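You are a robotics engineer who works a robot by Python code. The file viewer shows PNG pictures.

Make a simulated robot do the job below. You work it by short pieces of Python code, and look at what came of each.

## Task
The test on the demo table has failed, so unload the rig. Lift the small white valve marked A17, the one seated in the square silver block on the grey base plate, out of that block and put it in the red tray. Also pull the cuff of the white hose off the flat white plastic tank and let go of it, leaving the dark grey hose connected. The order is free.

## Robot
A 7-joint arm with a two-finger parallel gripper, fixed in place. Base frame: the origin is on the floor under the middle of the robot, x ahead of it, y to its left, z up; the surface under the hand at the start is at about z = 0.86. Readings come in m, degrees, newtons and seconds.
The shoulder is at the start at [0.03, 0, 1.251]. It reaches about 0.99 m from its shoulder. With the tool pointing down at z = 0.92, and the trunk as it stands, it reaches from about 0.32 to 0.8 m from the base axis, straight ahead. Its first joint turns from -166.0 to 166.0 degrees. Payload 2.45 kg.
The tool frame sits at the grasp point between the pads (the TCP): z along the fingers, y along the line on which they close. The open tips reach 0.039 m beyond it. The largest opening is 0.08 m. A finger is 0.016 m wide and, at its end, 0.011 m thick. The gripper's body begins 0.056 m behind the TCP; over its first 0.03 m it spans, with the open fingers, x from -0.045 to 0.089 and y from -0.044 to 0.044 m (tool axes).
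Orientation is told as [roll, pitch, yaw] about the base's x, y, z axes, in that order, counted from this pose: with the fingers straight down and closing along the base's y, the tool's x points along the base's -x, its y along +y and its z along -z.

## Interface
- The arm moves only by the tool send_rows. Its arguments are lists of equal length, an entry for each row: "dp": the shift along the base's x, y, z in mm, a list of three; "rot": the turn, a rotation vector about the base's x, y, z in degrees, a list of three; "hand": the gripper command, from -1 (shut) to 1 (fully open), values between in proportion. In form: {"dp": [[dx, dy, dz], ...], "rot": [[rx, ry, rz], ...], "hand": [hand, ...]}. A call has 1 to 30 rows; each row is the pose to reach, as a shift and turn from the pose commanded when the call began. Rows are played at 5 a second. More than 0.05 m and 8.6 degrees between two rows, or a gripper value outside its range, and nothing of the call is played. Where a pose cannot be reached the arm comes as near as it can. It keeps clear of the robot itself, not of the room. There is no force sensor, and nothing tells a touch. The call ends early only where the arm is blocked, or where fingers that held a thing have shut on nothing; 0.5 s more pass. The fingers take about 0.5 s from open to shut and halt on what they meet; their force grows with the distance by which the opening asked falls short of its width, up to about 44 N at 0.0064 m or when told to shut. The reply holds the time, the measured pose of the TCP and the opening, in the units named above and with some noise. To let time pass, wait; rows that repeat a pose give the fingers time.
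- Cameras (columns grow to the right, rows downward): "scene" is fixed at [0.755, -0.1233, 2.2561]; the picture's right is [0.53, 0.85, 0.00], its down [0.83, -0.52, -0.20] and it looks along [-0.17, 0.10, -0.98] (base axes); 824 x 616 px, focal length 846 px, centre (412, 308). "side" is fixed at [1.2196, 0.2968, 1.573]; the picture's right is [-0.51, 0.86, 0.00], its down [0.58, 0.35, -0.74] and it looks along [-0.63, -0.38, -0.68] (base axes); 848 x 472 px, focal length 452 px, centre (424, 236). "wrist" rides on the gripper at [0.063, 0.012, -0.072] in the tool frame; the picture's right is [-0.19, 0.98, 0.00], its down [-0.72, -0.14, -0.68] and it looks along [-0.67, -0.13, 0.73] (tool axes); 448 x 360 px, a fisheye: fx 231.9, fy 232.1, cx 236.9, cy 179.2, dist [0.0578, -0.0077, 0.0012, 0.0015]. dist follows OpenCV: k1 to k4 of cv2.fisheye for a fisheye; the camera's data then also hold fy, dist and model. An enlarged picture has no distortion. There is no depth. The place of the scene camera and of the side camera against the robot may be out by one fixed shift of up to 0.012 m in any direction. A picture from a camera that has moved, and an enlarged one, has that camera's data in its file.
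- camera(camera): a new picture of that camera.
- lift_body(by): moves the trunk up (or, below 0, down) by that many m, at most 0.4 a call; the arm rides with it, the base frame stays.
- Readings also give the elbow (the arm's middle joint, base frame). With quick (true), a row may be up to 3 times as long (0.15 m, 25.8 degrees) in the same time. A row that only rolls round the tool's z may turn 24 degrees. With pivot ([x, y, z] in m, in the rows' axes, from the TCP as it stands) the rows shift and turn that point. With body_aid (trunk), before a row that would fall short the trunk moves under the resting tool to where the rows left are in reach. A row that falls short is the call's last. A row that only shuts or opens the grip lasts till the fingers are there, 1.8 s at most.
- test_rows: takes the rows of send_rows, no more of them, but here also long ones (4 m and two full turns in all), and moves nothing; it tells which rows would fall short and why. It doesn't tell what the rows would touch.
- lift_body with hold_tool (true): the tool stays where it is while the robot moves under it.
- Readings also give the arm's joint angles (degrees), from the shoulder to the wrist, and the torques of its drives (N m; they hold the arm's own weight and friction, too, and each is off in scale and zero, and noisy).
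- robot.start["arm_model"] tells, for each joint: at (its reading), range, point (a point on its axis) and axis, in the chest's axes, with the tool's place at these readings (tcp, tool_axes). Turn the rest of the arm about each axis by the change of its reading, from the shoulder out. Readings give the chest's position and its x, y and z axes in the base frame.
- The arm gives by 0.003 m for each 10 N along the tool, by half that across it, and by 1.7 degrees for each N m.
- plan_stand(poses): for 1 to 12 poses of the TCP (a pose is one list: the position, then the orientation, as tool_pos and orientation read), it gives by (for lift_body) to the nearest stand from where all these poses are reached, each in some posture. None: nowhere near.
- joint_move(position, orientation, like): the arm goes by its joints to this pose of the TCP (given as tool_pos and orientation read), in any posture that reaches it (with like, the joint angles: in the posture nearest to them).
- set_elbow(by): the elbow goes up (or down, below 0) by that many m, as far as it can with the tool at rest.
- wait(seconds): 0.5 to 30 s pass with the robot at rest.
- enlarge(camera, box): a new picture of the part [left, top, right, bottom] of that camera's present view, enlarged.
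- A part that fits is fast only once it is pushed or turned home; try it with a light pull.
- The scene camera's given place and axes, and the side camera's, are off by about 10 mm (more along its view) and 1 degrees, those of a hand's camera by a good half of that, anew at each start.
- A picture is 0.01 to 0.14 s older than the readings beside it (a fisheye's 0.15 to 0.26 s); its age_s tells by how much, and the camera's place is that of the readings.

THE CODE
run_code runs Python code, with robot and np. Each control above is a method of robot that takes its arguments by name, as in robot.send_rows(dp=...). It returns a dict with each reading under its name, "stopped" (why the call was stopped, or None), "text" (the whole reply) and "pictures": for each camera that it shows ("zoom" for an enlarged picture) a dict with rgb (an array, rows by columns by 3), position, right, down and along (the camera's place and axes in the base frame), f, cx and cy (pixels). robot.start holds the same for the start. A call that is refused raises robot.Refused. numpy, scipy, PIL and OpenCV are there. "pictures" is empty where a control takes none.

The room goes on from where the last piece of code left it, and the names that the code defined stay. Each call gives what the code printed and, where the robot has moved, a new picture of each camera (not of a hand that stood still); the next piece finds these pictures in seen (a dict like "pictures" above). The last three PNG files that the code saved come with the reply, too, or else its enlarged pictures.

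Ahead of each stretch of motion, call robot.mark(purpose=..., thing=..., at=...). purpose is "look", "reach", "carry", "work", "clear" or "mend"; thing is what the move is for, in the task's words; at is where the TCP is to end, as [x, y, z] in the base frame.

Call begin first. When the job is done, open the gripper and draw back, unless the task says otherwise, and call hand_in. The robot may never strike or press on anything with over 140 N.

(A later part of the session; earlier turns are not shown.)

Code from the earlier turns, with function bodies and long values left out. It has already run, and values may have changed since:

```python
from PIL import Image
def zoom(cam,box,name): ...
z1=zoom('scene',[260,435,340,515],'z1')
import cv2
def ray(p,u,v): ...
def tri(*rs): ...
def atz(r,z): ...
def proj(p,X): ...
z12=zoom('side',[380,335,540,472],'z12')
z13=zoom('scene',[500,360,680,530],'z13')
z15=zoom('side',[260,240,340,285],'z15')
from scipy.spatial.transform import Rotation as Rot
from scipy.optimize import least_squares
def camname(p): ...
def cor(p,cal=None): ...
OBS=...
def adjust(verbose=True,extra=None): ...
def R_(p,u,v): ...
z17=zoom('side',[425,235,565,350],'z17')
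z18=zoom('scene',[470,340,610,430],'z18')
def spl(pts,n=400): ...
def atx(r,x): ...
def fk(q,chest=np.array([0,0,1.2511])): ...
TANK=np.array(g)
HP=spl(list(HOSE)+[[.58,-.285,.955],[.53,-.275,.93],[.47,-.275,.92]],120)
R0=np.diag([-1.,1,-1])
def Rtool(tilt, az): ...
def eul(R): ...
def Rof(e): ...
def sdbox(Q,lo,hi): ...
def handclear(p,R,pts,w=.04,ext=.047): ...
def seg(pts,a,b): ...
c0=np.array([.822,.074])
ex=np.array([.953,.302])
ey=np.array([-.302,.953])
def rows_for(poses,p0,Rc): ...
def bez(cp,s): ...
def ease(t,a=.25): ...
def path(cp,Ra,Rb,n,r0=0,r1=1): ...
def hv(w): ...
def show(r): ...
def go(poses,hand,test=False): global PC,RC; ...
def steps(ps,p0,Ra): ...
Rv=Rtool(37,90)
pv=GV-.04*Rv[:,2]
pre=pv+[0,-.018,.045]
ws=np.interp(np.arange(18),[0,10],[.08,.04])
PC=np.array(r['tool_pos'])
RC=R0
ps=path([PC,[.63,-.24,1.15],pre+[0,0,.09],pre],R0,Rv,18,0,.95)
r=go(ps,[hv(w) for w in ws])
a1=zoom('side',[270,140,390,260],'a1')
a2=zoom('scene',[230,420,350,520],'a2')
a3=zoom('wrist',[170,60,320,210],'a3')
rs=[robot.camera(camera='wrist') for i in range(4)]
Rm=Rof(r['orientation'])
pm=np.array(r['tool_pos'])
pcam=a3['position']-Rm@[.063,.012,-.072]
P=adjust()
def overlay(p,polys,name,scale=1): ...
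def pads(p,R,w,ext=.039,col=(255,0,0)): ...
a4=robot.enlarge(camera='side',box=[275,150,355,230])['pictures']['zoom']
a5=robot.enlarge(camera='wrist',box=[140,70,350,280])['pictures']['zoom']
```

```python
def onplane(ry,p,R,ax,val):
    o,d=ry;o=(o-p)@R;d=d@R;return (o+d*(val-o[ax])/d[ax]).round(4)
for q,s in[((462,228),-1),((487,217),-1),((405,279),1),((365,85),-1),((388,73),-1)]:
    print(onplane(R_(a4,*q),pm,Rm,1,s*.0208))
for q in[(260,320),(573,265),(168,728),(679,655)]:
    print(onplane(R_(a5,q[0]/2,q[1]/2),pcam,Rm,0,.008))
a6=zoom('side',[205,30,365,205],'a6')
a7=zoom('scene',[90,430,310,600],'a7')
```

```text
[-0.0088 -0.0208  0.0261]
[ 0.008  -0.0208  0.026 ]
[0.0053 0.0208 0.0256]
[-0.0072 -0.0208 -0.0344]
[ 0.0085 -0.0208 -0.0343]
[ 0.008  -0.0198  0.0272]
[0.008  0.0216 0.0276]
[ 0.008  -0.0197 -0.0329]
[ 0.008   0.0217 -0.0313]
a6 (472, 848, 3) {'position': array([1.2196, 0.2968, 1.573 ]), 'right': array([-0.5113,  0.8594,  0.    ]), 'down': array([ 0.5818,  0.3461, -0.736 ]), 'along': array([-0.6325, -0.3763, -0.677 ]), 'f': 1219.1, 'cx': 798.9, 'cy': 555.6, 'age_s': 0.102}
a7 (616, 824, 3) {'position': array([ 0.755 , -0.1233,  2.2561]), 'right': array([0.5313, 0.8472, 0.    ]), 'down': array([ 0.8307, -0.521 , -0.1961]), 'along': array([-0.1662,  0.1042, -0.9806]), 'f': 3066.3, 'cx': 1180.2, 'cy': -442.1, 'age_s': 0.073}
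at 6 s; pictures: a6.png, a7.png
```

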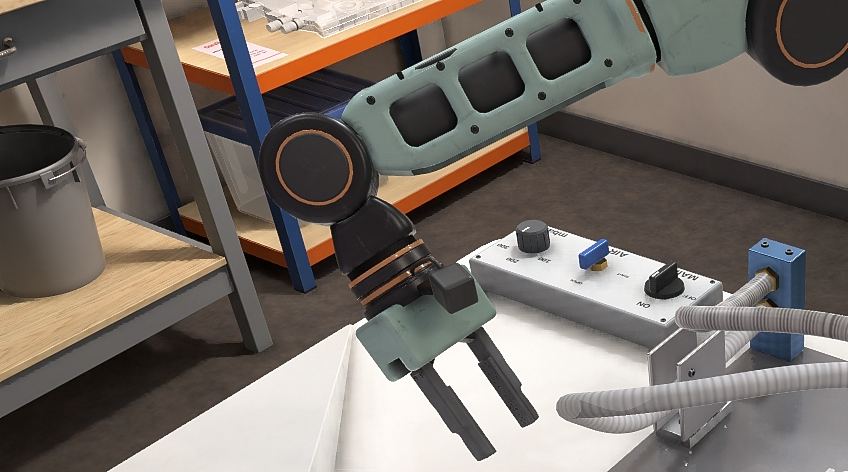

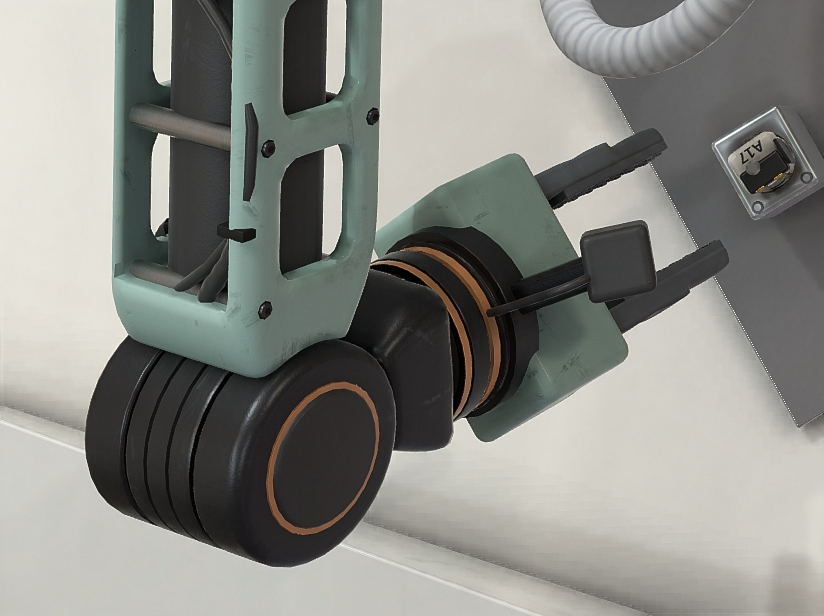

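```python
def ext(w): return .039-.3125*(.08-w)
def vert(ry,xy):
    o,d=ry;t=((np.array(xy)-o[:2])@d[:2])/(d[:2]@d[:2]);return (o+t*d).round(4)
print('plate bottom',vert(R_(z15,297,275),P['plate'][:2]))
TC=[tri(R_(z13,*a),R_(z12,*b))[0] for a,b in [((188,313),(313,55)),((348,121),(539,98)),((641,371),(496,434)),((478,567),(231,374))]];print(TC)
print('tray bottom',vert(R_(z12,238,411),TC[3][:2]),vert(R_(z12,488,466),TC[2][:2]),'floor',vert(R_(z12,316,91),TC[0][:2]),vert(R_(z12,531,132),TC[1][:2]))
print('tank corner',tri(R_(z18,328,436),R_(z17,246,177)))
def cyl(pts,c,ax,rad,h):
    q=pts-c;a=q@ax;rr=np.linalg.norm(q-np.outer(a,ax),axis=1)
    return np.hypot(np.maximum(rr-rad,0),np.maximum(np.abs(a)-h,0)).min()
def handclear(p,R,pts,w=.04,S=np.array([.03,0,1.161])):
    Q=(pts-p)@R;e=ext(w);o={}
    o['fing']=min(min(sdbox(Q*[1,s,1],[-.008,w/2,e-.03],[.008,w/2+.0115,e]).min(),sdbox(Q*[1,s,1],[-.008,w/2,e-.085],[.008,w/2+.016,e-.028]).min()) for s in(1,-1))
    o['body']=sdbox(Q,[-.024,-.045,-.108],[.024,.045,-.056]).min()
    o['box']=sdbox(Q,[-.045,-.017,-.1],[0,.017,-.056]).min()
    o['cam']=sdbox(Q,[0,-.005,-.11],[.092,.034,-.058]).min()
    o['j7']=cyl(Q,np.array([0,0,-.15]),np.array([0,0,1.]),.038,.05)
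    W=p-.2036*R[:,2];d=np.linalg.norm(W-S);h=np.sqrt(max(.392**2-(d/2)**2,.0001));E=(W+S)/2+[0,0,h]
    f=(W-E)/np.linalg.norm(W-E);ax=np.cross(f,R[:,2]);ax/=np.linalg.norm(ax)
    o['j6']=cyl(pts,W,ax,.041,.05)
    o['fore']=seg(pts,W-.05*f,E)-.05
    return {k:round(float(v),4) for k,v in o.items()}
for tilt in(33,37,40,43,46):
  for lim in(.772,.778):
    best=None
    for az in range(30,95,5):
        R=Rtool(tilt,az);hd=np.array([np.cos(np.radians(az)),np.sin(np.radians(az))])
        for a in np.arange(.03,.11,.0025):
            for b in(.03,.04):
                G=c0+a*ex+b*ey;p=np.r_[G-.005*hd,.896];W=p-.2036*R[:,2]
                re=np.linalg.norm(W-[.03,0,1.161])
                if re>lim or re<lim-.01: continue
                o=handclear(p,R,TANK);m=min(o.values())
                if best is None or m>best[0]: best=(m,az,round(a,3),b,G.round(3),W.round(3),round(re,3),o)
    Rq=Rtool(tilt,90);print(tilt,best,'valve reach',np.linalg.norm(np.array([.675,-.259,.947])-.2036*Rq[:,2]-[.03,0,1.161]).round(3))
```

```text
plate bottom [ 0.7765 -0.3026  0.8477]
[array([0.8241, 0.0773, 0.8826]), array([0.7894, 0.1849, 0.8836]), array([0.9466, 0.2346, 0.8855]), array([0.9801, 0.1264, 0.8816])]
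tray bottom [0.9788 0.1283 0.842 ] [0.9463 0.2359 0.8524] floor [0.8234 0.0786 0.8492] [0.7893 0.1854 0.8522]
tank corner (array([0.7674, 0.0853, 1.0224]), [0.0001, 0.0001])
33 (0.0133, 65, np.float64(0.03), 0.03, array([0.842, 0.112]), array([0.793, 0.007, 1.067]), np.float64(0.768), {'fing': 0.0642, 'body': 0.0149, 'box': 0.046, 'cam': 0.0495, 'j7': 0.0184, 'j6': 0.034, 'fore': 0.0133}) valve reach 0.745
33 (0.0139, 70, np.float64(0.03), 0.03, array([0.842, 0.112]), array([0.802, 0.003, 1.067]), np.float64(0.778), {'fing': 0.0647, 'body': 0.0166, 'box': 0.0503, 'cam': 0.0535, 'j7': 0.0241, 'j6': 0.0395, 'fore': 0.0139}) valve reach 0.745
37 (0.0139, 65, np.float64(0.03), 0.03, array([0.842, 0.112]), array([ 0.788, -0.004,  1.059]), np.float64(0.765), {'fing': 0.0653, 'body': 0.0146, 'box': 0.0494, 'cam': 0.0491, 'j7': 0.0217, 'j6': 0.0372, 'fore': 0.0139}) valve reach 0.751
37 (0.0128, 65, np.float64(0.035), 0.03, array([0.846, 0.113]), array([ 0.792, -0.002,  1.059]), np.float64(0.769), {'fing': 0.0672, 'body': 0.0181, 'box': 0.0516, 'cam': 0.0531, 'j7': 0.0239, 'j6': 0.0375, 'fore': 0.0128}) valve reach 0.751
40 (0.0106, 65, np.float64(0.03), 0.03, array([0.842, 0.112]), array([ 0.784, -0.011,  1.052]), np.float64(0.762), {'fing': 0.0664, 'body': 0.0161, 'box': 0.0525, 'cam': 0.0488, 'j7': 0.0248, 'j6': 0.0396, 'fore': 0.0106}) valve reach 0.756
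40 (0.009, 70, np.float64(0.03), 0.04, array([0.839, 0.121]), array([ 0.792, -0.006,  1.052]), np.float64(0.77), {'fing': 0.066, 'body': 0.0155, 'box': 0.0507, 'cam': 0.0477, 'j7': 0.0223, 'j6': 0.0391, 'fore': 0.009}) valve reach 0.756
43 (0.005, 60, np.float64(0.045), 0.03, array([0.856, 0.116]), array([ 0.784, -0.008,  1.045]), np.float64(0.763), {'fing': 0.0694, 'body': 0.0234, 'box': 0.0567, 'cam': 0.0558, 'j7': 0.0267, 'j6': 0.036, 'fore': 0.005}) valve reach 0.761
43 (0.0039, 65, np.float64(0.043), 0.04, array([0.85 , 0.125]), array([ 0.79 , -0.005,  1.045]), np.float64(0.768), {'fing': 0.065, 'body': 0.0217, 'box': 0.0548, 'cam': 0.0534, 'j7': 0.0243, 'j6': 0.0363, 'fore': 0.0039}) valve reach 0.761
46 (-0.0002, 55, np.float64(0.06), 0.03, array([0.87 , 0.121]), array([ 0.783, -0.003,  1.037]), np.float64(0.763), {'fing': 0.0686, 'body': 0.0322, 'box': 0.0621, 'cam': 0.0622, 'j7': 0.0272, 'j6': 0.0311, 'fore': -0.0002}) valve reach 0.765
46 (-0.0018, 55, np.float64(0.065), 0.03, array([0.875, 0.122]), array([ 0.788, -0.002,  1.037]), np.float64(0.768), {'fing': 0.0695, 'body': 0.0361, 'box': 0.065, 'cam': 0.0662, 'j7': 0.0292, 'j6': 0.0315, 'fore': -0.0018}) valve reach 0.765
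at 6 s; pictures: none, as the robot has not moved
```

```python
def ik(p,R,q0,cz=1.1613,q3=None):
    q3=q0[2] if q3 is None else q3
    def f(q):
        t,M,_=fk(q,np.array([0,0,cz]));return np.r_[(t-p)*1000,Rot.from_matrix(M@R.T).as_rotvec(degrees=True),(q[2]-q3)*.3]
    s=least_squares(f,q0);return s.x,s.cost
qn=np.array(r['joint angles']);print(fk(qn,np.array([0,0,1.1613]))[0],pm)
def armclear(q,pts,cz=1.1613):
    t,M,J=fk(q,np.array([0,0,cz]));W=J[5];f=(W-J[4]);f/=np.linalg.norm(f);ax=np.cross(f,M[:,2]);ax/=np.linalg.norm(ax)
    B=np.array([f,ax,np.cross(f,ax)]).T
    return round(float(sdbox((pts-W)@B,[-.37,-.038,-.038],[-.035,.038,.038]).min()),4)
for tilt in(35,37):
  for az in(55,60,65):
    for a,b in((.035,.032),(.045,.032),(.055,.032),(.045,.04)):
        R=Rtool(tilt,az);hd=np.array([np.cos(np.radians(az)),np.sin(np.radians(az))])
        G=c0+a*ex+b*ey;p=np.r_[G-.005*hd,.895]
        q,c=ik(p,R,np.array([0,85,0,30,30,60,100.]),q3=-2)
        o=handclear(p,R,TANK);o['fore']=armclear(q,TANK)
        print(tilt,az,a,b,G.round(3),q.round(),round(c,2),round(np.linalg.norm(p-.2036*R[:,2]-[.03,0,1.161]),3),o)
```

```text
[ 0.67288202 -0.2970158   1.01172993] [ 0.6734 -0.2964  1.0101]
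35 55 0.035 0.032 [0.846 0.115] [-2. 77. -2. 44. 43. 46. 99.] 0.0 0.753 {'fing': 0.0589, 'body': 0.0159, 'box': 0.0418, 'cam': 0.0436, 'j7': 0.0079, 'j6': 0.0208, 'fore': 0.0178}
35 55 0.045 0.032 [0.855 0.118] [ -2.  79.  -2.  38.  41.  48. 102.] 0.0 0.762 {'fing': 0.0585, 'body': 0.0233, 'box': 0.0478, 'cam': 0.0511, 'j7': 0.0126, 'j6': 0.0218, 'fore': 0.0184}
35 55 0.055 0.032 [0.865 0.121] [ -2.  82.  -2.  32.  39.  50. 106.] 0.0 0.772 {'fing': 0.0599, 'body': 0.0307, 'box': 0.0549, 'cam': 0.0586, 'j7': 0.0183, 'j6': 0.0229, 'fore': 0.0181}
35 55 0.045 0.04 [0.853 0.126] [ -3.  78.  -2.  40.  42.  47. 102.] 0.0 0.76 {'fing': 0.0521, 'body': 0.0214, 'box': 0.0454, 'cam': 0.0471, 'j7': 0.006, 'j6': 0.0166, 'fore': 0.0134}
35 60 0.035 0.032 [0.846 0.115] [-1. 79. -2. 39. 42. 51. 97.] 0.0 0.761 {'fing': 0.0624, 'body': 0.0169, 'box': 0.0454, 'cam': 0.0481, 'j7': 0.0145, 'j6': 0.0277, 'fore': 0.0234}
35 60 0.045 0.032 [0.855 0.118] [ -1.  82.  -2.  32.  40.  53. 100.] 0.0 0.771 {'fing': 0.062, 'body': 0.0247, 'box': 0.0514, 'cam': 0.0559, 'j7': 0.0196, 'j6': 0.0285, 'fore': 0.0229}
35 60 0.055 0.032 [0.865 0.121] [ -2.  87.  -2.  22.  38.  57. 105.] 0.0 0.78 {'fing': 0.0632, 'body': 0.0325, 'box': 0.0585, 'cam': 0.0637, 'j7': 0.0256, 'j6': 0.0299, 'fore': 0.0197}
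35 60 0.045 0.04 [0.853 0.126] [ -2.  81.  -2.  34.  41.  52. 100.] 0.0 0.769 {'fing': 0.0554, 'body': 0.0227, 'box': 0.0484, 'cam': 0.0518, 'j7': 0.0131, 'j6': 0.0232, 'fore': 0.0183}
35 65 0.035 0.032 [0.846 0.115] [-1. 82. -2. 32. 41. 56. 95.] 0.0 0.771 {'fing': 0.0661, 'body': 0.0184, 'box': 0.0495, 'cam': 0.0524, 'j7': 0.0208, 'j6': 0.0338, 'fore': 0.0274}
35 65 0.045 0.032 [0.855 0.118] [ -1.  87.  -2.  22.  39.  60. 100.] 0.0 0.78 {'fing': 0.0656, 'body': 0.0265, 'box': 0.0556, 'cam': 0.0606, 'j7': 0.0264, 'j6': 0.0349, 'fore': 0.0199}
35 65 0.055 0.032 [0.865 0.121] [ -1.  92.  -2.  12.  37.  63. 104.] 1.61 0.79 {'fing': 0.0667, 'body': 0.0347, 'box': 0.0626, 'cam': 0.0688, 'j7': 0.0327, 'j6': 0.0371, 'fore': 0.0072}
35 65 0.045 0.04 [0.853 0.126] [-2. 85. -2. 25. 39. 59. 99.] 0.0 0.778 {'fing': 0.0588, 'body': 0.0245, 'box': 0.052, 'cam': 0.0566, 'j7': 0.0202, 'j6': 0.0298, 'fore': 0.0207}
37 55 0.035 0.032 [0.846 0.115] [-2. 76. -2. 45. 47. 45. 96.] 0.0 0.75 {'fing': 0.0605, 'body': 0.0159, 'box': 0.043, 'cam': 0.0434, 'j7': 0.0093, 'j6': 0.0201, 'fore': 0.017}
37 55 0.045 0.032 [0.855 0.118] [-2. 79. -2. 40. 45. 47. 99.] 0.0 0.759 {'fing': 0.0599, 'body': 0.0228, 'box': 0.0484, 'cam': 0.051, 'j7': 0.0134, 'j6': 0.0225, 'fore': 0.0172}
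37 55 0.055 0.032 [0.865 0.121] [ -2.  82.  -2.  34.  43.  49. 102.] 0.0 0.769 {'fing': 0.061, 'body': 0.0304, 'box': 0.055, 'cam': 0.0586, 'j7': 0.0185, 'j6': 0.0232, 'fore': 0.0171}
37 55 0.045 0.04 [0.853 0.126] [-2. 78. -2. 41. 45. 46. 99.] 0.0 0.757 {'fing': 0.0535, 'body': 0.0208, 'box': 0.0458, 'cam': 0.047, 'j7': 0.0064, 'j6': 0.0171, 'fore': 0.0117}
37 60 0.035 0.032 [0.846 0.115] [-1. 79. -2. 40. 45. 50. 94.] 0.0 0.759 {'fing': 0.0642, 'body': 0.0169, 'box': 0.0468, 'cam': 0.0478, 'j7': 0.016, 'j6': 0.0291, 'fore': 0.0229}
37 60 0.045 0.032 [0.855 0.118] [-1. 81. -2. 34. 44. 52. 97.] 0.0 0.768 {'fing': 0.0635, 'body': 0.0242, 'box': 0.0522, 'cam': 0.0557, 'j7': 0.0206, 'j6': 0.0295, 'fore': 0.0224}
37 60 0.055 0.032 [0.865 0.121] [ -1.  86.  -2.  25.  41.  55. 101.] 0.0 0.778 {'fing': 0.0644, 'body': 0.0322, 'box': 0.0589, 'cam': 0.0637, 'j7': 0.0261, 'j6': 0.0305, 'fore': 0.0191}
37 60 0.045 0.04 [0.853 0.126] [-2. 81. -2. 36. 44. 51. 97.] 0.0 0.766 {'fing': 0.0569, 'body': 0.0222, 'box': 0.049, 'cam': 0.0517, 'j7': 0.0138, 'j6': 0.0239, 'fore': 0.0174}
37 65 0.035 0.032 [0.846 0.115] [-1. 82. -2. 34. 44. 56. 93.] 0.0 0.769 {'fing': 0.0678, 'body': 0.0183, 'box': 0.051, 'cam': 0.0522, 'j7': 0.0224, 'j6': 0.0354, 'fore': 0.025}
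37 65 0.045 0.032 [0.855 0.118] [-1. 86. -2. 25. 42. 59. 97.] 0.0 0.778 {'fing': 0.0672, 'body': 0.026, 'box': 0.0566, 'cam': 0.0604, 'j7': 0.0275, 'j6': 0.0362, 'fore': 0.0188}
37 65 0.055 0.032 [0.865 0.121] [ -1.  92.  -2.  12.  39.  63. 102.] 0.77 0.788 {'fing': 0.0681, 'body': 0.0344, 'box': 0.0632, 'cam': 0.0687, 'j7': 0.0334, 'j6': 0.0373, 'fore': 0.0039}
37 65 0.045 0.04 [0.853 0.126] [-1. 85. -2. 27. 42. 58. 96.] 0.0 0.776 {'fing': 0.0604, 'body': 0.024, 'box': 0.0528, 'cam': 0.0565, 'j7': 0.0211, 'j6': 0.0308, 'fore': 0.0208}
at 6 s; pictures: none, as the robot has not moved
```

```python
e1=atz(R_(a5,413/2,126/2),.952);e2=atz(R_(a5,436/2,228/2),.952);e3=atz(R_(z1,338,333),.952);e4=atz(R_(z1,417,280),.952)
y1=np.degrees(np.arctan2(*(e1-e2)[[1,0]]));y2=np.degrees(np.arctan2(*(e4-e3)[[1,0]]));print(y1,y2)
azv=float(np.clip((y1+y2)/2,88,94))
PC=np.array([.6742,-.2966,1.0106])
Rg=Rtool(37,azv);pg=np.array([.6757,-.2588,.9478])
robot.mark(purpose='reach',thing='small white valve A17',at=[float(v) for v in pg])
r=go(path([PC,pg],RC,Rg,7),hv(.04))
b1=zoom('side',[290,175,370,245],'b1')
b2=zoom('scene',[255,440,335,510],'b2')
b3=zoom('wrist',[160,100,330,270],'b3')
```

```text
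94.17710696890246 92.53076301763548
{'stopped': None, 't': 8.3, 'tool_pos': [0.674, -0.2572, 0.9486], 'orientation': [-0.3, 37.0, -87.0], 'width': 0.0398, 'joint angles': [29.5, 73.6, -2.0, 42.0, 31.9, 87.8, 48.3], 'joint torques': [-0.06, -32.87, 1.37, -7.22, 0.66, 0.35, -0.1], 'elbow': [0.3801, -0.1961, 1.2378], 'chest position': [0.0003, 0.0011, 1.1613]}
cmd [ 0.6757 -0.2588  0.9478] [  0.   37.  -86.6]
b1 (472, 848, 3) {'position': array([1.2196, 0.2968, 1.573 ]), 'right': array([-0.5113,  0.8594,  0.    ]), 'down': array([ 0.5818,  0.3461, -0.736 ]), 'along': array([-0.6325, -0.3763, -0.677 ]), 'f': 3047.7, 'cx': 1057.8, 'cy': 411.3, 'age_s': 0.118}
b2 (616, 824, 3) {'position': array([ 0.755 , -0.1233,  2.2561]), 'right': array([0.5313, 0.8472, 0.    ]), 'down': array([ 0.8307, -0.521 , -0.1961]), 'along': array([-0.1662,  0.1042, -0.9806]), 'f': 7446.8, 'cx': 1441.6, 'cy': -1161.6, 'age_s': 0.088}
b3 (448, 448, 3) {'position': array([ 0.6872, -0.2511,  1.0439]), 'right': array([ 0.9877, -0.0996, -0.1209]), 'down': array([-0.0862, -0.9901,  0.1112]), 'along': array([-0.1309, -0.0993, -0.9864]), 'f': 560.8, 'cx': 200.8, 'cy': 207.3, 'age_s': 0.218}
at 8 s; pictures: scene, wrist, side, b1.png, b2.png, b3.png
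```

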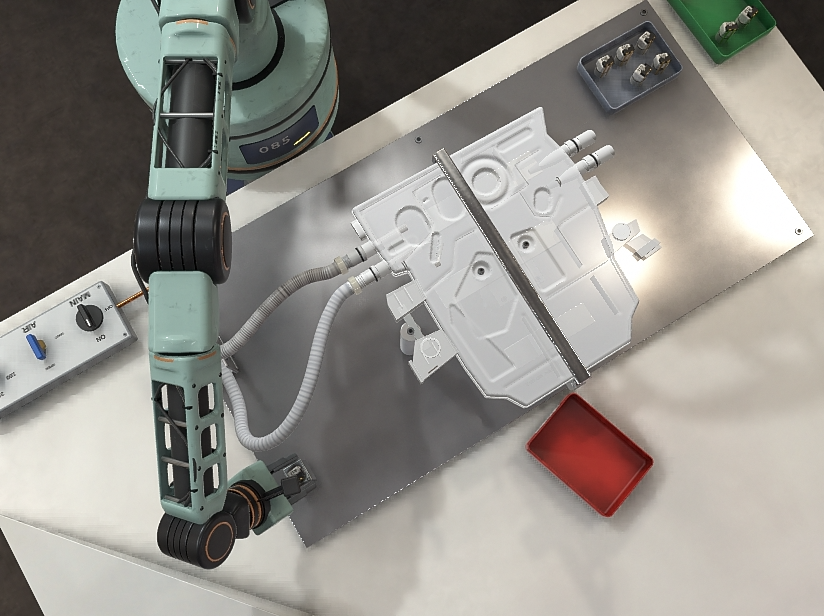

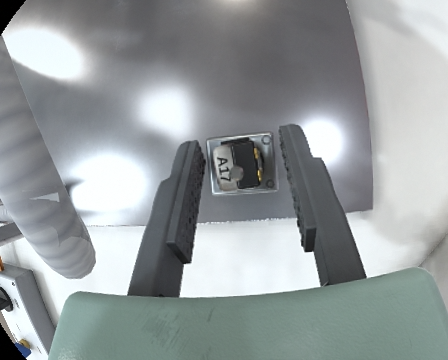

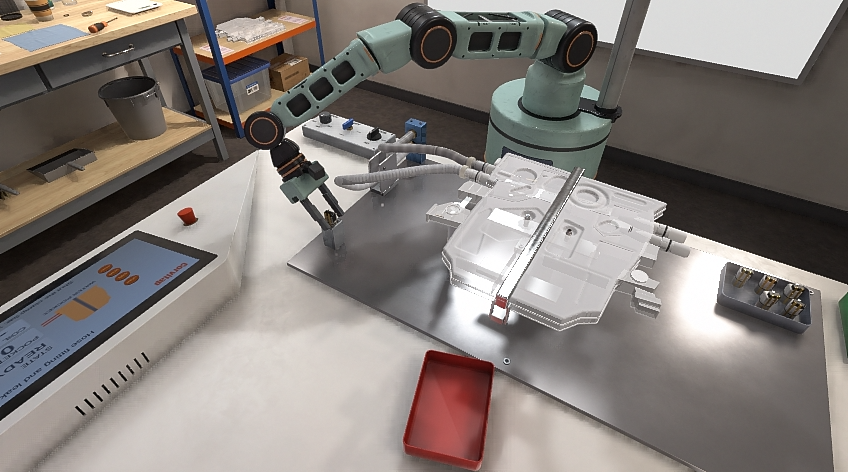

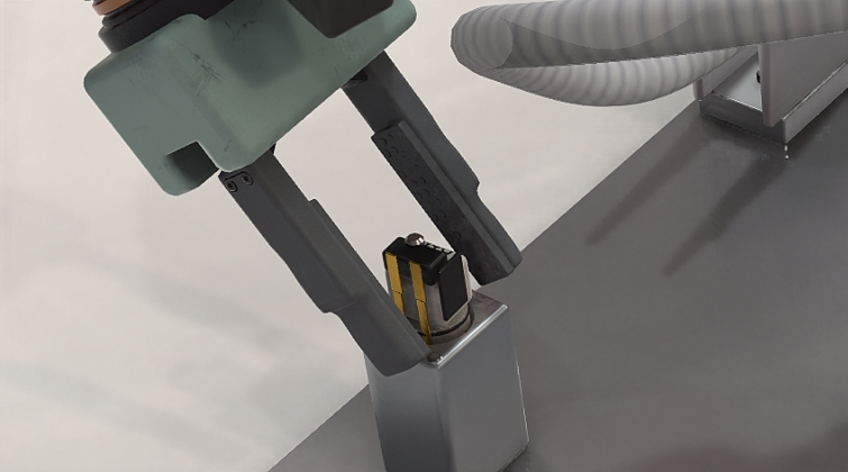

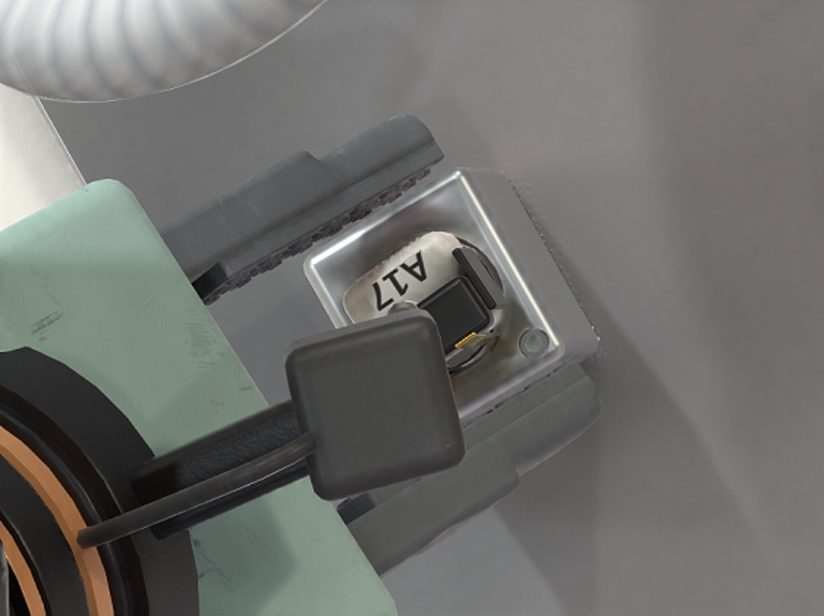

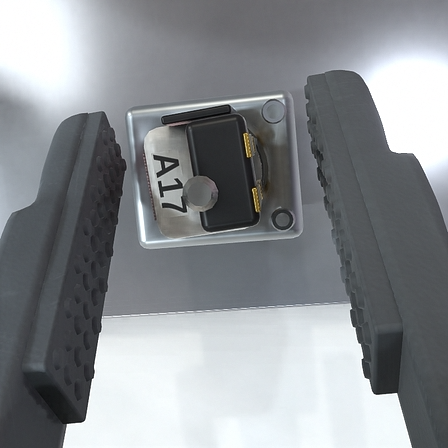

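```python
HG=hv(.0135)
r=go([(PC,RC)],HG)
b4=zoom('side',[290,175,370,245],'b4')
b5=zoom('wrist',[160,100,330,270],'b5')
```

```text
{'stopped': None, 't': 9.4, 'tool_pos': [0.6735, -0.2575, 0.9491], 'orientation': [-0.4, 37.1, -87.0], 'width': 0.02, 'joint angles': [29.6, 73.6, -2.0, 42.0, 31.9, 88.0, 48.4], 'joint torques': [-0.65, -31.68, 1.5, -7.57, 0.45, 0.34, -0.05], 'elbow': [0.3777, -0.1968, 1.2381], 'chest position': [0.0002, 0.0011, 1.1613]}
cmd [ 0.6757 -0.2588  0.9478] [  0.   37.  -86.6]
b4 (472, 848, 3) {'position': array([1.2196, 0.2968, 1.573 ]), 'right': array([-0.5113,  0.8594,  0.    ]), 'down': array([ 0.5818,  0.3461, -0.736 ]), 'along': array([-0.6325, -0.3763, -0.677 ]), 'f': 3047.7, 'cx': 1057.8, 'cy': 411.3, 'age_s': 0.067}
b5 (448, 448, 3) {'position': array([ 0.6868, -0.2514,  1.0446]), 'right': array([ 0.9875, -0.0996, -0.1216]), 'down': array([-0.086 , -0.9899,  0.1123]), 'along': array([-0.1315, -0.1006, -0.9862]), 'f': 560.8, 'cx': 200.8, 'cy': 207.3, 'age_s': 0.234}
at 9 s; pictures: scene, wrist, side, b4.png, b5.png
```

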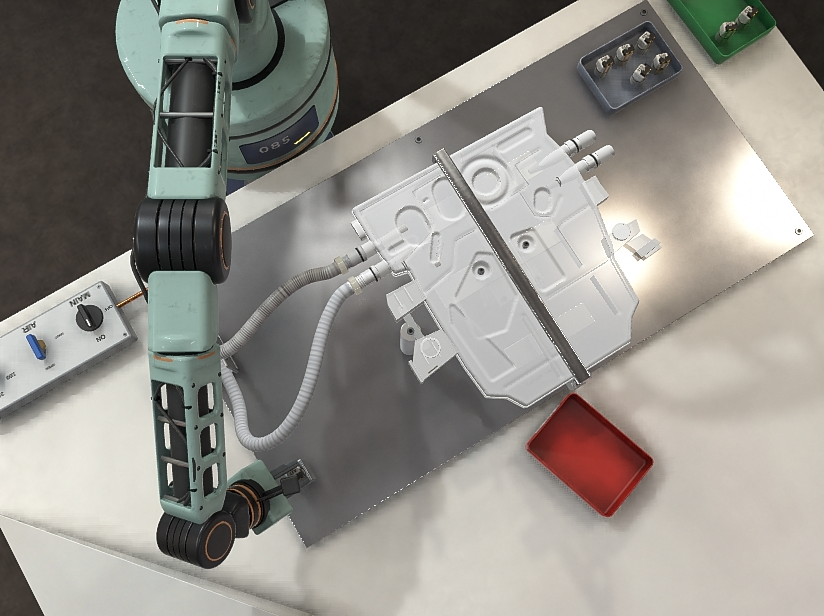

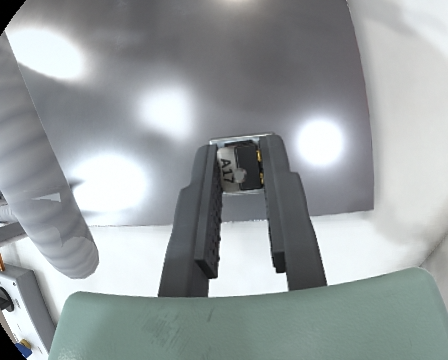

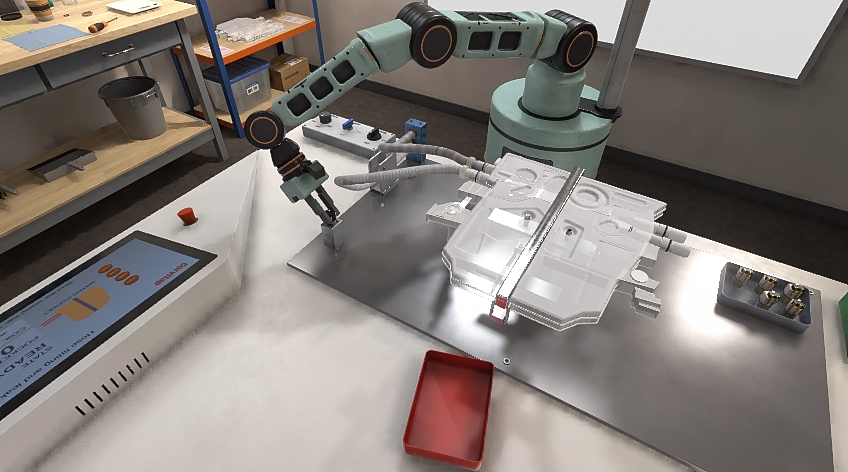

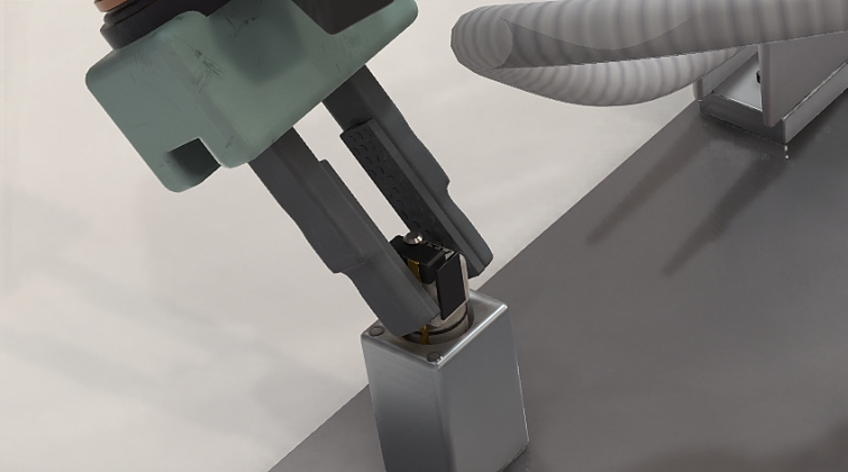

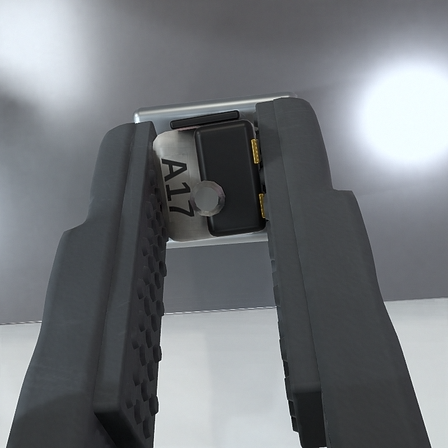

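```python
pl=PC+[0,0,.042]
robot.mark(purpose='carry',thing='small white valve A17',at=[float(v) for v in pl])
r=go(path([PC,pl],RC,RC,8),HG)
b6=zoom('side',[285,160,365,240],'b6')
b7=zoom('wrist',[160,100,330,270],'b7')
```

```text
{'stopped': None, 't': 11.3, 'tool_pos': [0.6738, -0.2577, 0.99], 'orientation': [-0.2, 37.1, -87.0], 'width': 0.02, 'joint angles': [29.6, 69.9, -2.0, 43.2, 31.8, 90.1, 49.6], 'joint torques': [-0.58, -32.53, 2.06, -7.6, 0.68, 0.53, 0.0], 'elbow': [0.3721, -0.1969, 1.2648], 'chest position': [0.0003, 0.0011, 1.1613]}
cmd [ 0.6757 -0.2588  0.9898] [  0.   37.  -86.6]
b6 (472, 848, 3) {'position': array([1.2196, 0.2968, 1.573 ]), 'right': array([-0.5113,  0.8594,  0.    ]), 'down': array([ 0.5818,  0.3461, -0.736 ]), 'along': array([-0.6325, -0.3763, -0.677 ]), 'f': 2666.7, 'cx': 1008.1, 'cy': 448.4, 'age_s': 0.099}
b7 (448, 448, 3) {'position': array([ 0.6867, -0.2508,  1.0855]), 'right': array([ 0.9879, -0.098 , -0.1204]), 'down': array([-0.0847, -0.9902,  0.111 ]), 'along': array([-0.13  , -0.0994, -0.9865]), 'f': 560.8, 'cx': 200.8, 'cy': 207.3, 'age_s': 0.233}
at 11 s; pictures: scene, wrist, side, b6.png, b7.png
```

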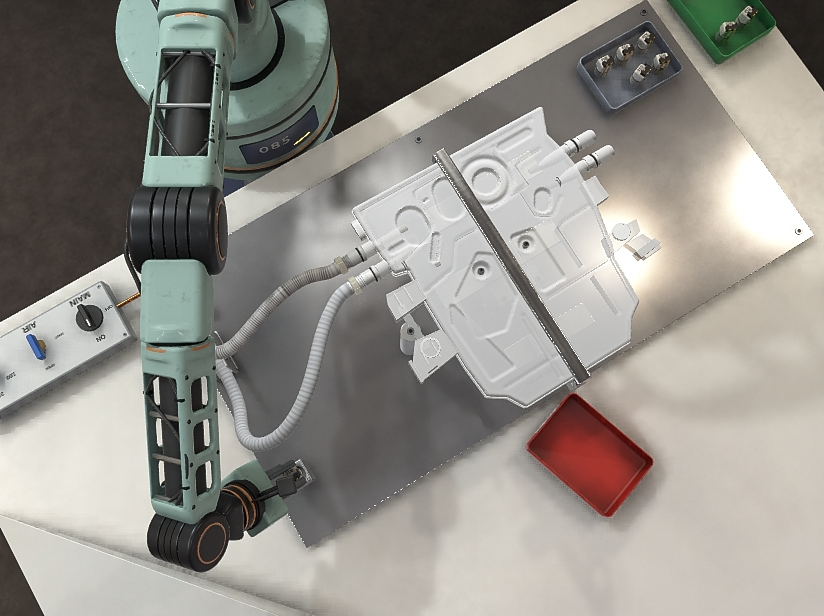

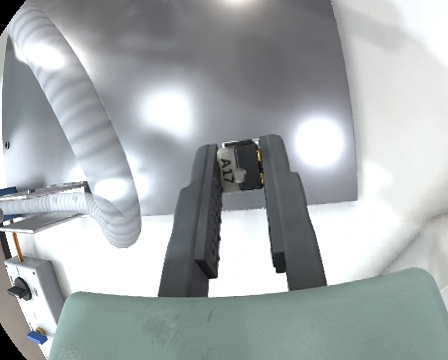

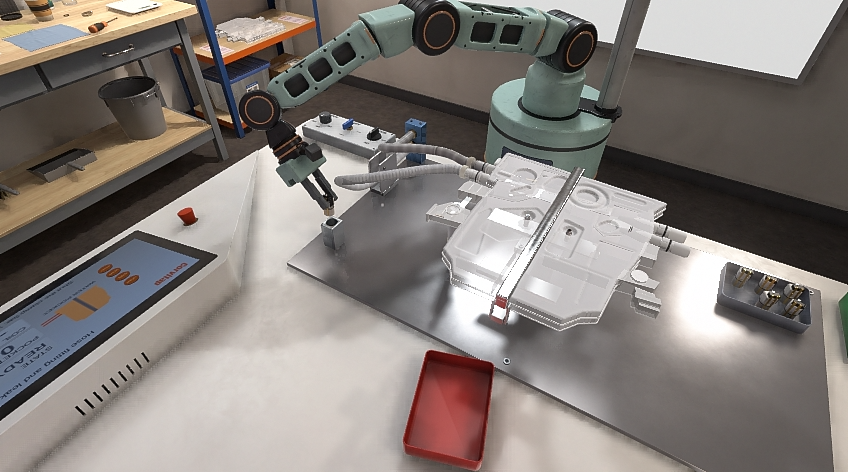

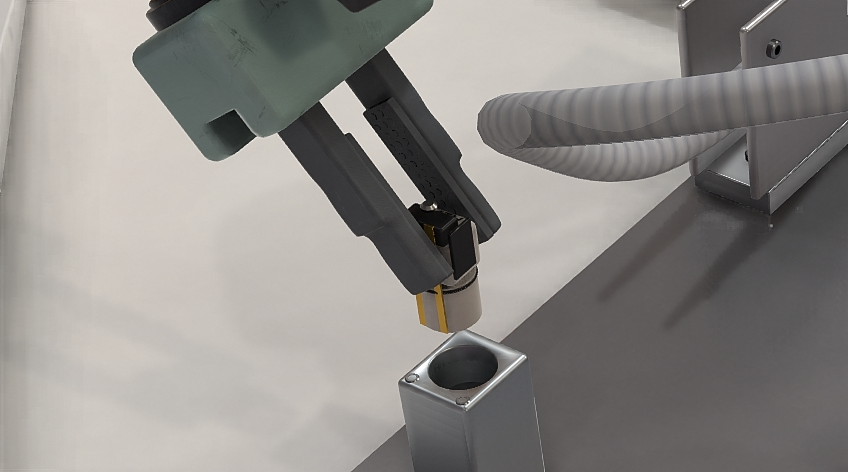

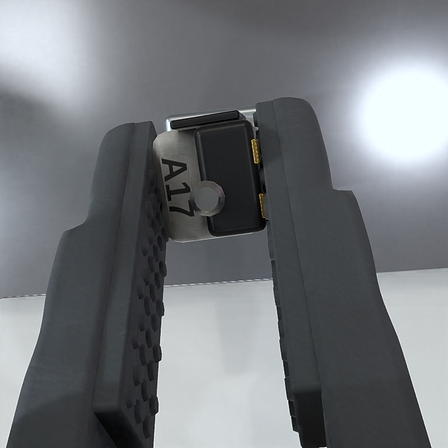

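```python
PC=np.array([.6739,-.2576,.9904])
vb=vert(R_(b6,452,333),[.6756+.0078,-.2545+.0078]);print('bottom',vb,'pin',vert(R_(b6,430,205),[.6756,-.2545]))
Rt=Rtool(37,60);pt=np.array([.8525,.1140,.897])
above=pt+[0,-.003,.046]
ps=path([PC,[.76,-.19,1.02],[.848,.03,1.01],above],RC,Rt,17)
print(steps(ps,PC,RC))
q=np.array(r['joint angles']);ALL=np.r_[TANK,HP+[0,0,.011]]
for p,R in ps:
    q,c=ik(p,R,q);o=handclear(p,R,ALL,w=.02);o['fore']=armclear(q,ALL);print(p.round(3),q.round(),round(np.linalg.norm(p-.2036*R[:,2]-[.03,0,1.161]),3),min(o.values()),min(o,key=o.get))
go(ps+[(pt,Rt)],HG,test=True)
```

```text
bottom [ 0.6831 -0.2464  0.9466] pin [ 0.6754 -0.2543  0.9959]
(np.float64(0.03366411269996541), np.float64(2.615994901432873))
[ 0.677 -0.255  0.991] [29. 70. -2. 43. 32. 90. 50.] 0.755 0.0333 fing
[ 0.686 -0.248  0.994] [29. 70. -2. 42. 33. 90. 52.] 0.757 0.0412 fing
[ 0.699 -0.234  0.998] [27. 71. -2. 40. 34. 89. 55.] 0.759 0.0518 body
[ 0.717 -0.213  1.002] [25. 71. -2. 39. 35. 88. 58.] 0.761 0.0585 body
[ 0.736 -0.185  1.005] [23. 71. -2. 39. 36. 86. 62.] 0.762 0.0721 body
[ 0.754 -0.157  1.006] [21. 71. -2. 39. 38. 83. 66.] 0.762 0.0911 body
[ 0.77  -0.127  1.006] [18. 71. -2. 39. 39. 80. 70.] 0.761 0.1113 body
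[ 0.785 -0.097  1.005] [16. 71. -2. 39. 40. 77. 74.] 0.761 0.1126 body
[ 0.799 -0.067  1.002] [13. 71. -2. 39. 41. 74. 77.] 0.761 0.1039 body
[ 0.812 -0.036  0.997] [11. 71. -2. 39. 41. 71. 81.] 0.761 0.0918 body
[ 0.824 -0.005  0.992] [ 8. 72. -2. 39. 42. 68. 85.] 0.761 0.0722 body
[0.834 0.026 0.984] [ 6. 73. -2. 38. 42. 64. 89.] 0.762 0.0552 body
[0.843 0.057 0.973] [ 3. 74. -2. 38. 42. 61. 92.] 0.763 0.0337 body
[0.848 0.081 0.962] [ 1. 75. -2. 37. 42. 58. 95.] 0.764 0.026 body
[0.851 0.098 0.952] [ 0. 76. -2. 37. 43. 56. 97.] 0.764 0.0194 body
[0.852 0.108 0.945] [-1. 76. -2. 38. 43. 54. 98.] 0.763 0.0146 body
[0.852 0.111 0.943] [-1. 76. -2. 38. 43. 54. 98.] 0.763 0.0129 body
every row is in reach
at 11 s; pictures: scene, wrist, side
```

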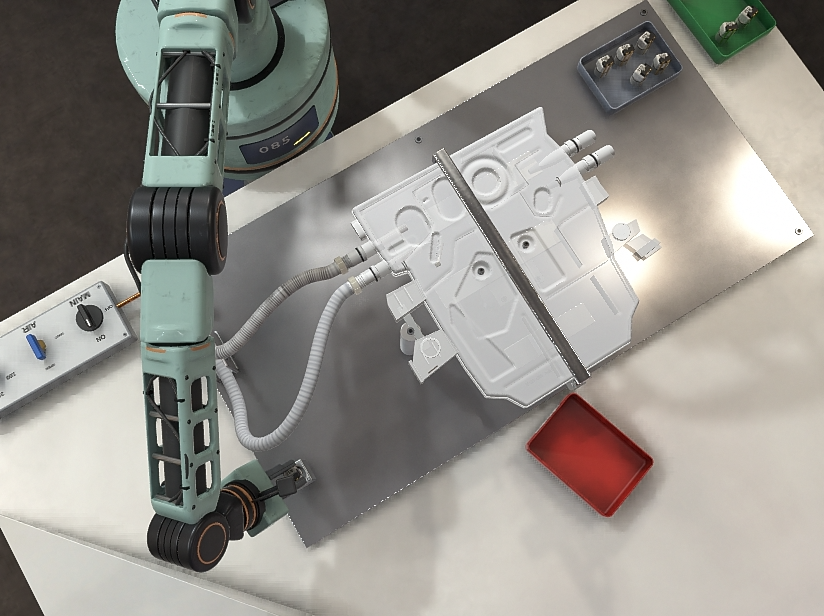

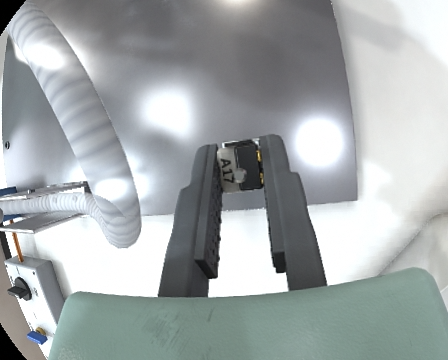

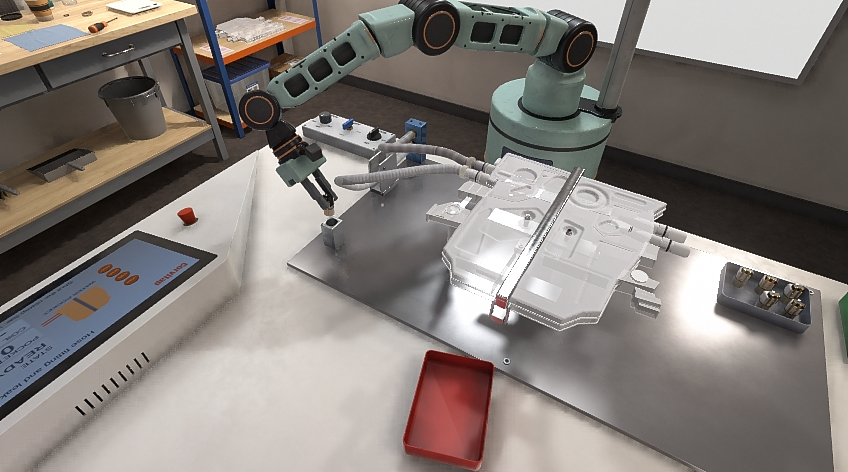

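```python
pt=np.array([.854,.115,.896]);above=np.array([.8565,.104,.944])
robot.mark(purpose='carry',thing='small white valve A17 to the red tray',at=[float(v) for v in pt])
r=go(path([PC,[.76,-.19,1.02],[.85,.025,1.01],above],RC,Rt,17),HG)
c1=zoom('side',[330,200,560,440],'c1')
c2=zoom('scene',[450,340,670,520],'c2')
c3=zoom('wrist',[100,0,400,260],'c3')
```

```text
{'stopped': None, 't': 15.1, 'tool_pos': [0.8582, 0.1053, 0.9438], 'orientation': [0.0, 36.8, -119.9], 'width': 0.02, 'joint angles': [-0.3, 77.1, -1.6, 35.2, 41.5, 54.9, 99.4], 'joint torques': [-0.63, -33.6, 2.32, -9.06, 0.7, -0.24, -0.06], 'elbow': [0.4367, -0.0007, 1.2165], 'chest position': [0.0005, 0.0013, 1.1613]}
cmd [0.8565 0.104  0.944 ] [   0.   37. -120.]
c1 (472, 848, 3) {'position': array([1.2196, 0.2968, 1.573 ]), 'right': array([-0.5113,  0.8594,  0.    ]), 'down': array([ 0.5818,  0.3461, -0.736 ]), 'along': array([-0.6325, -0.3763, -0.677 ]), 'f': 888.9, 'cx': 382.7, 'cy': 70.8, 'age_s': 0.097}
c2 (616, 824, 3) {'position': array([ 0.755 , -0.1233,  2.2561]), 'right': array([0.5313, 0.8472, 0.    ]), 'down': array([ 0.8307, -0.521 , -0.1961]), 'along': array([-0.1662,  0.1042, -0.9806]), 'f': 2896.0, 'cx': -94.5, 'cy': -109.5, 'age_s': 0.068}
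c3 (448, 448, 3) {'position': array([0.8701, 0.1039, 1.0402]), 'right': array([ 0.7739, -0.6228, -0.115 ]), 'down': array([-0.6125, -0.7822,  0.1144]), 'along': array([-0.1612, -0.0181, -0.9867]), 'f': 242.8, 'cx': 197.2, 'cy': 310.0, 'age_s': 0.23}
at 15 s; pictures: scene, wrist, side, c1.png, c2.png, c3.png
```

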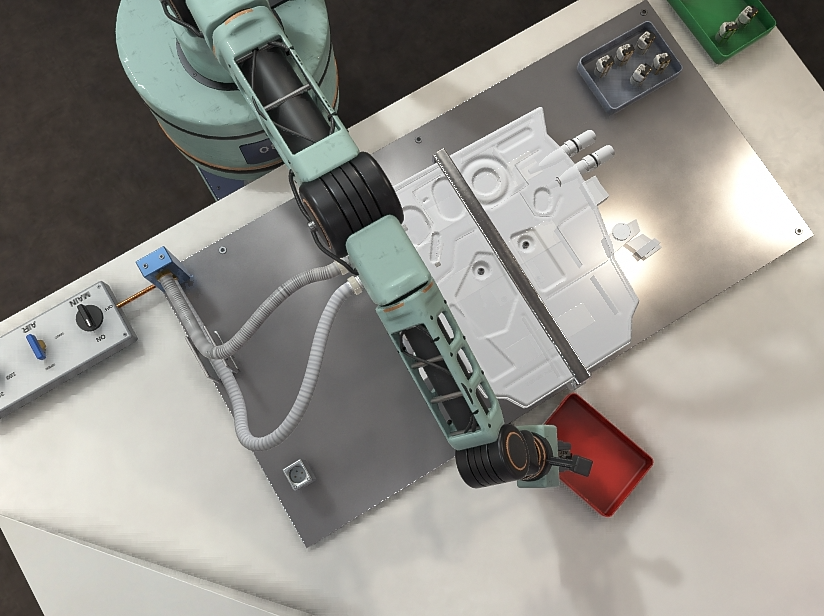

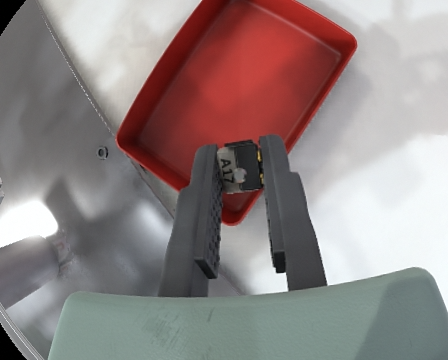

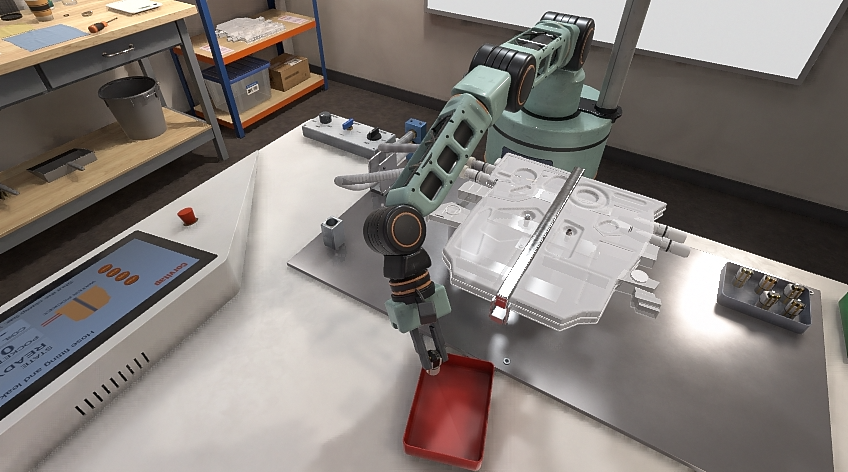

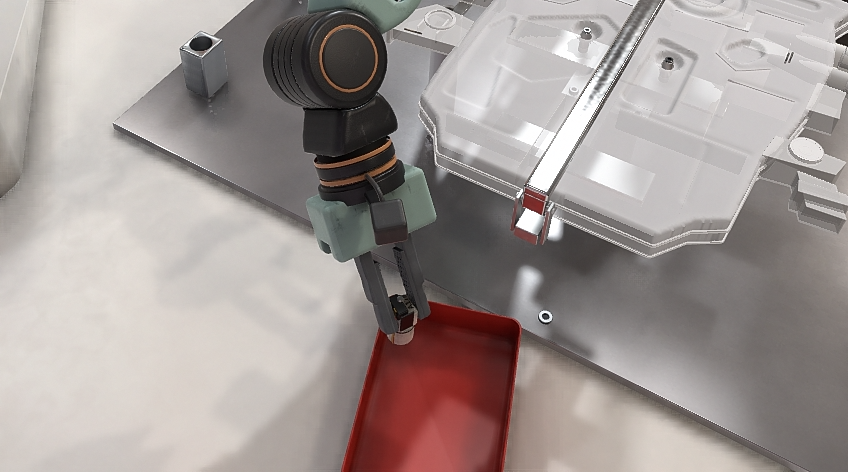

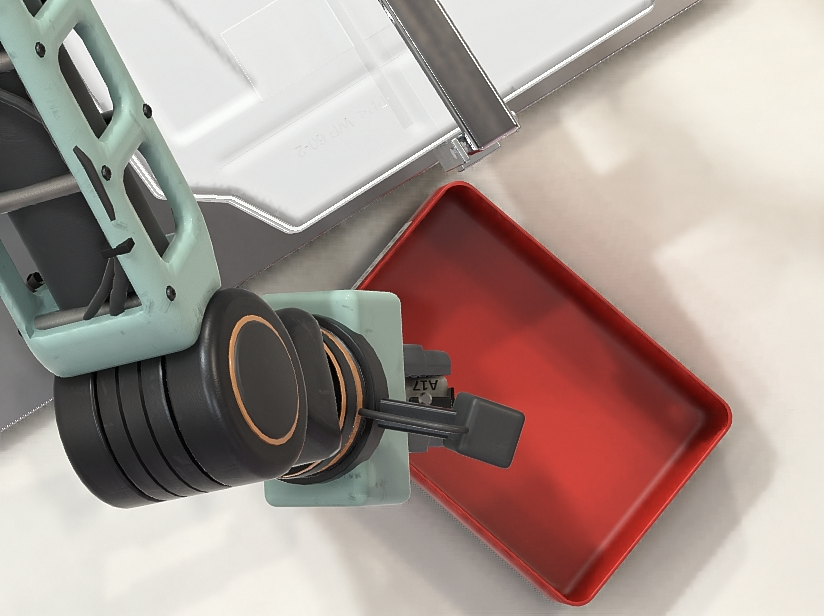

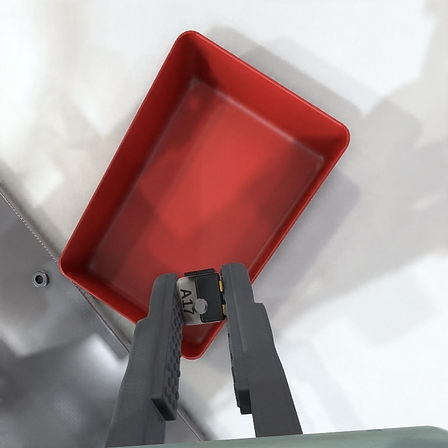

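```python
OBS['t0']=[(z13,186,313),(z12,313,55),(c3,192,357)]
OBS['t1']=[(z13,348,121),(z12,539,98),(c3,62,267)]
OBS['t2']=[(z13,641,371),(z12,494,435),(c3,189,32)]
OBS['t3']=[(z13,478,567),(z12,231,374),(c3,348,133)]
OBS['ps2']=[(z12,585,89),(c3,40,278)]
OBS['fl2']=[(z13,612,368),(c3,194,82)]
OBS['fl3']=[(z13,469,552),(c3,321,160)]
OBS['fl1']=[(z12,529,135),(c3,91,267)]
OBS['pin2']=[(c2,425,398),(c3,200,305),(c1,399,298)]
P=adjust()
print('tank corner',tri(R_(z18,328,436),R_(z17,246,177)))
q,c=ik(pt,Rt,np.array(r['joint angles']));print(q.round(),armclear(q,TANK),handclear(pt,Rt,TANK))
RIM=np.concatenate([np.linspace(P['t%d'%i],P['t%d'%((i+1)%4)],60) for i in range(4)])
print(handclear(pt,Rt,RIM,w=.034))
```

```text
cost 30.080183843503544 shift [ 0.0011  0.0028 -0.0038]
scene [ 7.3 -2.  13.8] [-0.26  0.49 -1.13]
side [0.2 7.5 7.9] [ 0.34  0.45 -0.43]
wrist [-0.5 -3.6 -2.6] [-0.09  0.02 -0.2 ]
pin [ 0.6759 -0.2543  0.9539] sd [0.5 0.5 1. ] [np.float64(0.2), np.float64(0.2), np.float64(0.1), np.float64(0.1)]
scrR [ 0.6893 -0.2404  0.9205] sd [0.5 0.5 1. ] [np.float64(0.1), np.float64(0.2), np.float64(0.1), np.float64(0.3)]
scrL [ 0.6895 -0.2643  0.9207] sd [0.6 0.6 1.2] [np.float64(0.3), np.float64(0.2), np.float64(0.2)]
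plate [ 0.7771 -0.3023  0.8582] sd [0.7 0.8 1.3] [np.float64(0.3), np.float64(0.2), np.float64(0.3)]
blue1 [ 0.2848 -0.2905  0.978 ] sd [1.6 1.1 2.5] [np.float64(0.1), np.float64(0.1)]
blue2 [ 0.2847 -0.2618  0.9777] sd [1.6 1.1 2.4] [np.float64(0.0), np.float64(0.0)]
wring [ 0.4851 -0.0332  1.0199] sd [0.7 0.6 1.1] [np.float64(0.4), np.float64(0.0), np.float64(0.5)]
woring [ 0.4847 -0.002   1.0192] sd [0.8 0.7 1.1] [np.float64(0.4), np.float64(0.3), np.float64(0.1)]
gring [ 0.4493 -0.0359  1.0214] sd [1.  0.8 1.4] [np.float64(0.1), np.float64(0.1)]
goring [ 0.4486 -0.0042  1.0194] sd [1.1 0.8 1.4] [np.float64(0.0), np.float64(0.0)]
post [0.5848 0.0024 1.0113] sd [0.8 0.8 2.1] [np.float64(0.1), np.float64(0.1)]
tab [0.5224 0.0866 1.0304] sd [0.8 1.1 2.1] [np.float64(0.2), np.float64(0.2)]
B04 [0.3412 0.5402 0.9107] sd [1.6 1.6 1.9] [np.float64(0.2), np.float64(0.2)]
A19 [0.3409 0.5826 0.9111] sd [1.6 1.7 1.9] [np.float64(0.2), np.float64(0.2)]
A18 [0.3415 0.6266 0.9105] sd [1.7 1.8 2. ] [np.float64(0.3), np.float64(0.3)]
C11 [0.3882 0.5859 0.9108] sd [1.6 1.6 1.9] [np.float64(0.1), np.float64(0.1)]
B05 [0.3867 0.6286 0.9106] sd [1.6 1.7 2. ] [np.float64(0.2), np.float64(0.2)]
pscrew [0.2825 0.6765 0.8593] sd [1.8 2.1 2. ] [np.float64(0.7), np.float64(0.7)]
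guideA [ 0.4797 -0.2926  0.9549] sd [0.8 0.9 1.6] [np.float64(0.2), np.float64(0.2), np.float64(0.1)]
guideB [ 0.4087 -0.2923  0.9555] sd [1.1 1.3 3.8] [np.float64(0.0), np.float64(0.0)]
t0 [0.8226 0.0791 0.8789] sd [0.7 0.6 1.6] [np.float64(0.1), np.float64(1.3), np.float64(1.3)]
t1 [0.7884 0.1869 0.8806] sd [0.8 0.7 1.5] [np.float64(0.7), np.float64(0.9), np.float64(0.4)]
t2 [0.9461 0.2371 0.8814] sd [0.7 0.8 1.3] [np.float64(0.8), np.float64(0.8), np.float64(0.1)]
t3 [0.9803 0.1296 0.8806] sd [0.7 0.6 1.4] [np.float64(1.0), np.float64(0.8), np.float64(1.2)]
ps2 [0.7578 0.2023 0.8605] sd [1.3 0.8 2. ] [np.float64(0.0), np.float64(0.0)]
fl2 [0.9429 0.2342 0.8505] sd [1.1 1.5 2.8] [np.float64(0.4), np.float64(0.4)]
fl3 [0.9765 0.1333 0.8522] sd [1.3 0.8 3.2] [np.float64(0.9), np.float64(0.9)]
fl1 [0.7916 0.1866 0.8493] sd [1.1 0.8 2.1] [np.float64(1.3), np.float64(1.3)]
pin2 [0.8598 0.107  0.9483] sd [0.7 0.6 1.8] [np.float64(1.2), np.float64(1.2), np.float64(0.8)]
[np.float64(0.7), np.float64(0.2), np.float64(1.7), np.float64(1.1), np.float64(0.6), np.float64(0.9), np.float64(1.0)]
tank corner (array([0.7667, 0.0871, 1.02  ]), [0.0001, 0.0001])
[-1. 82. -2. 33. 43. 52. 98.] 0.0225 {'fing': 0.0624, 'body': 0.0247, 'box': 0.0522, 'cam': 0.0563, 'j7': 0.0206, 'j6': 0.0298, 'fore': 0.0059}
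{'fing': 0.0047, 'body': 0.0478, 'box': 0.0416, 'cam': 0.0633, 'j7': 0.0862, 'j6': 0.1492, 'fore': 0.1717}
at 15 s; pictures: none, as the robot has not moved
```

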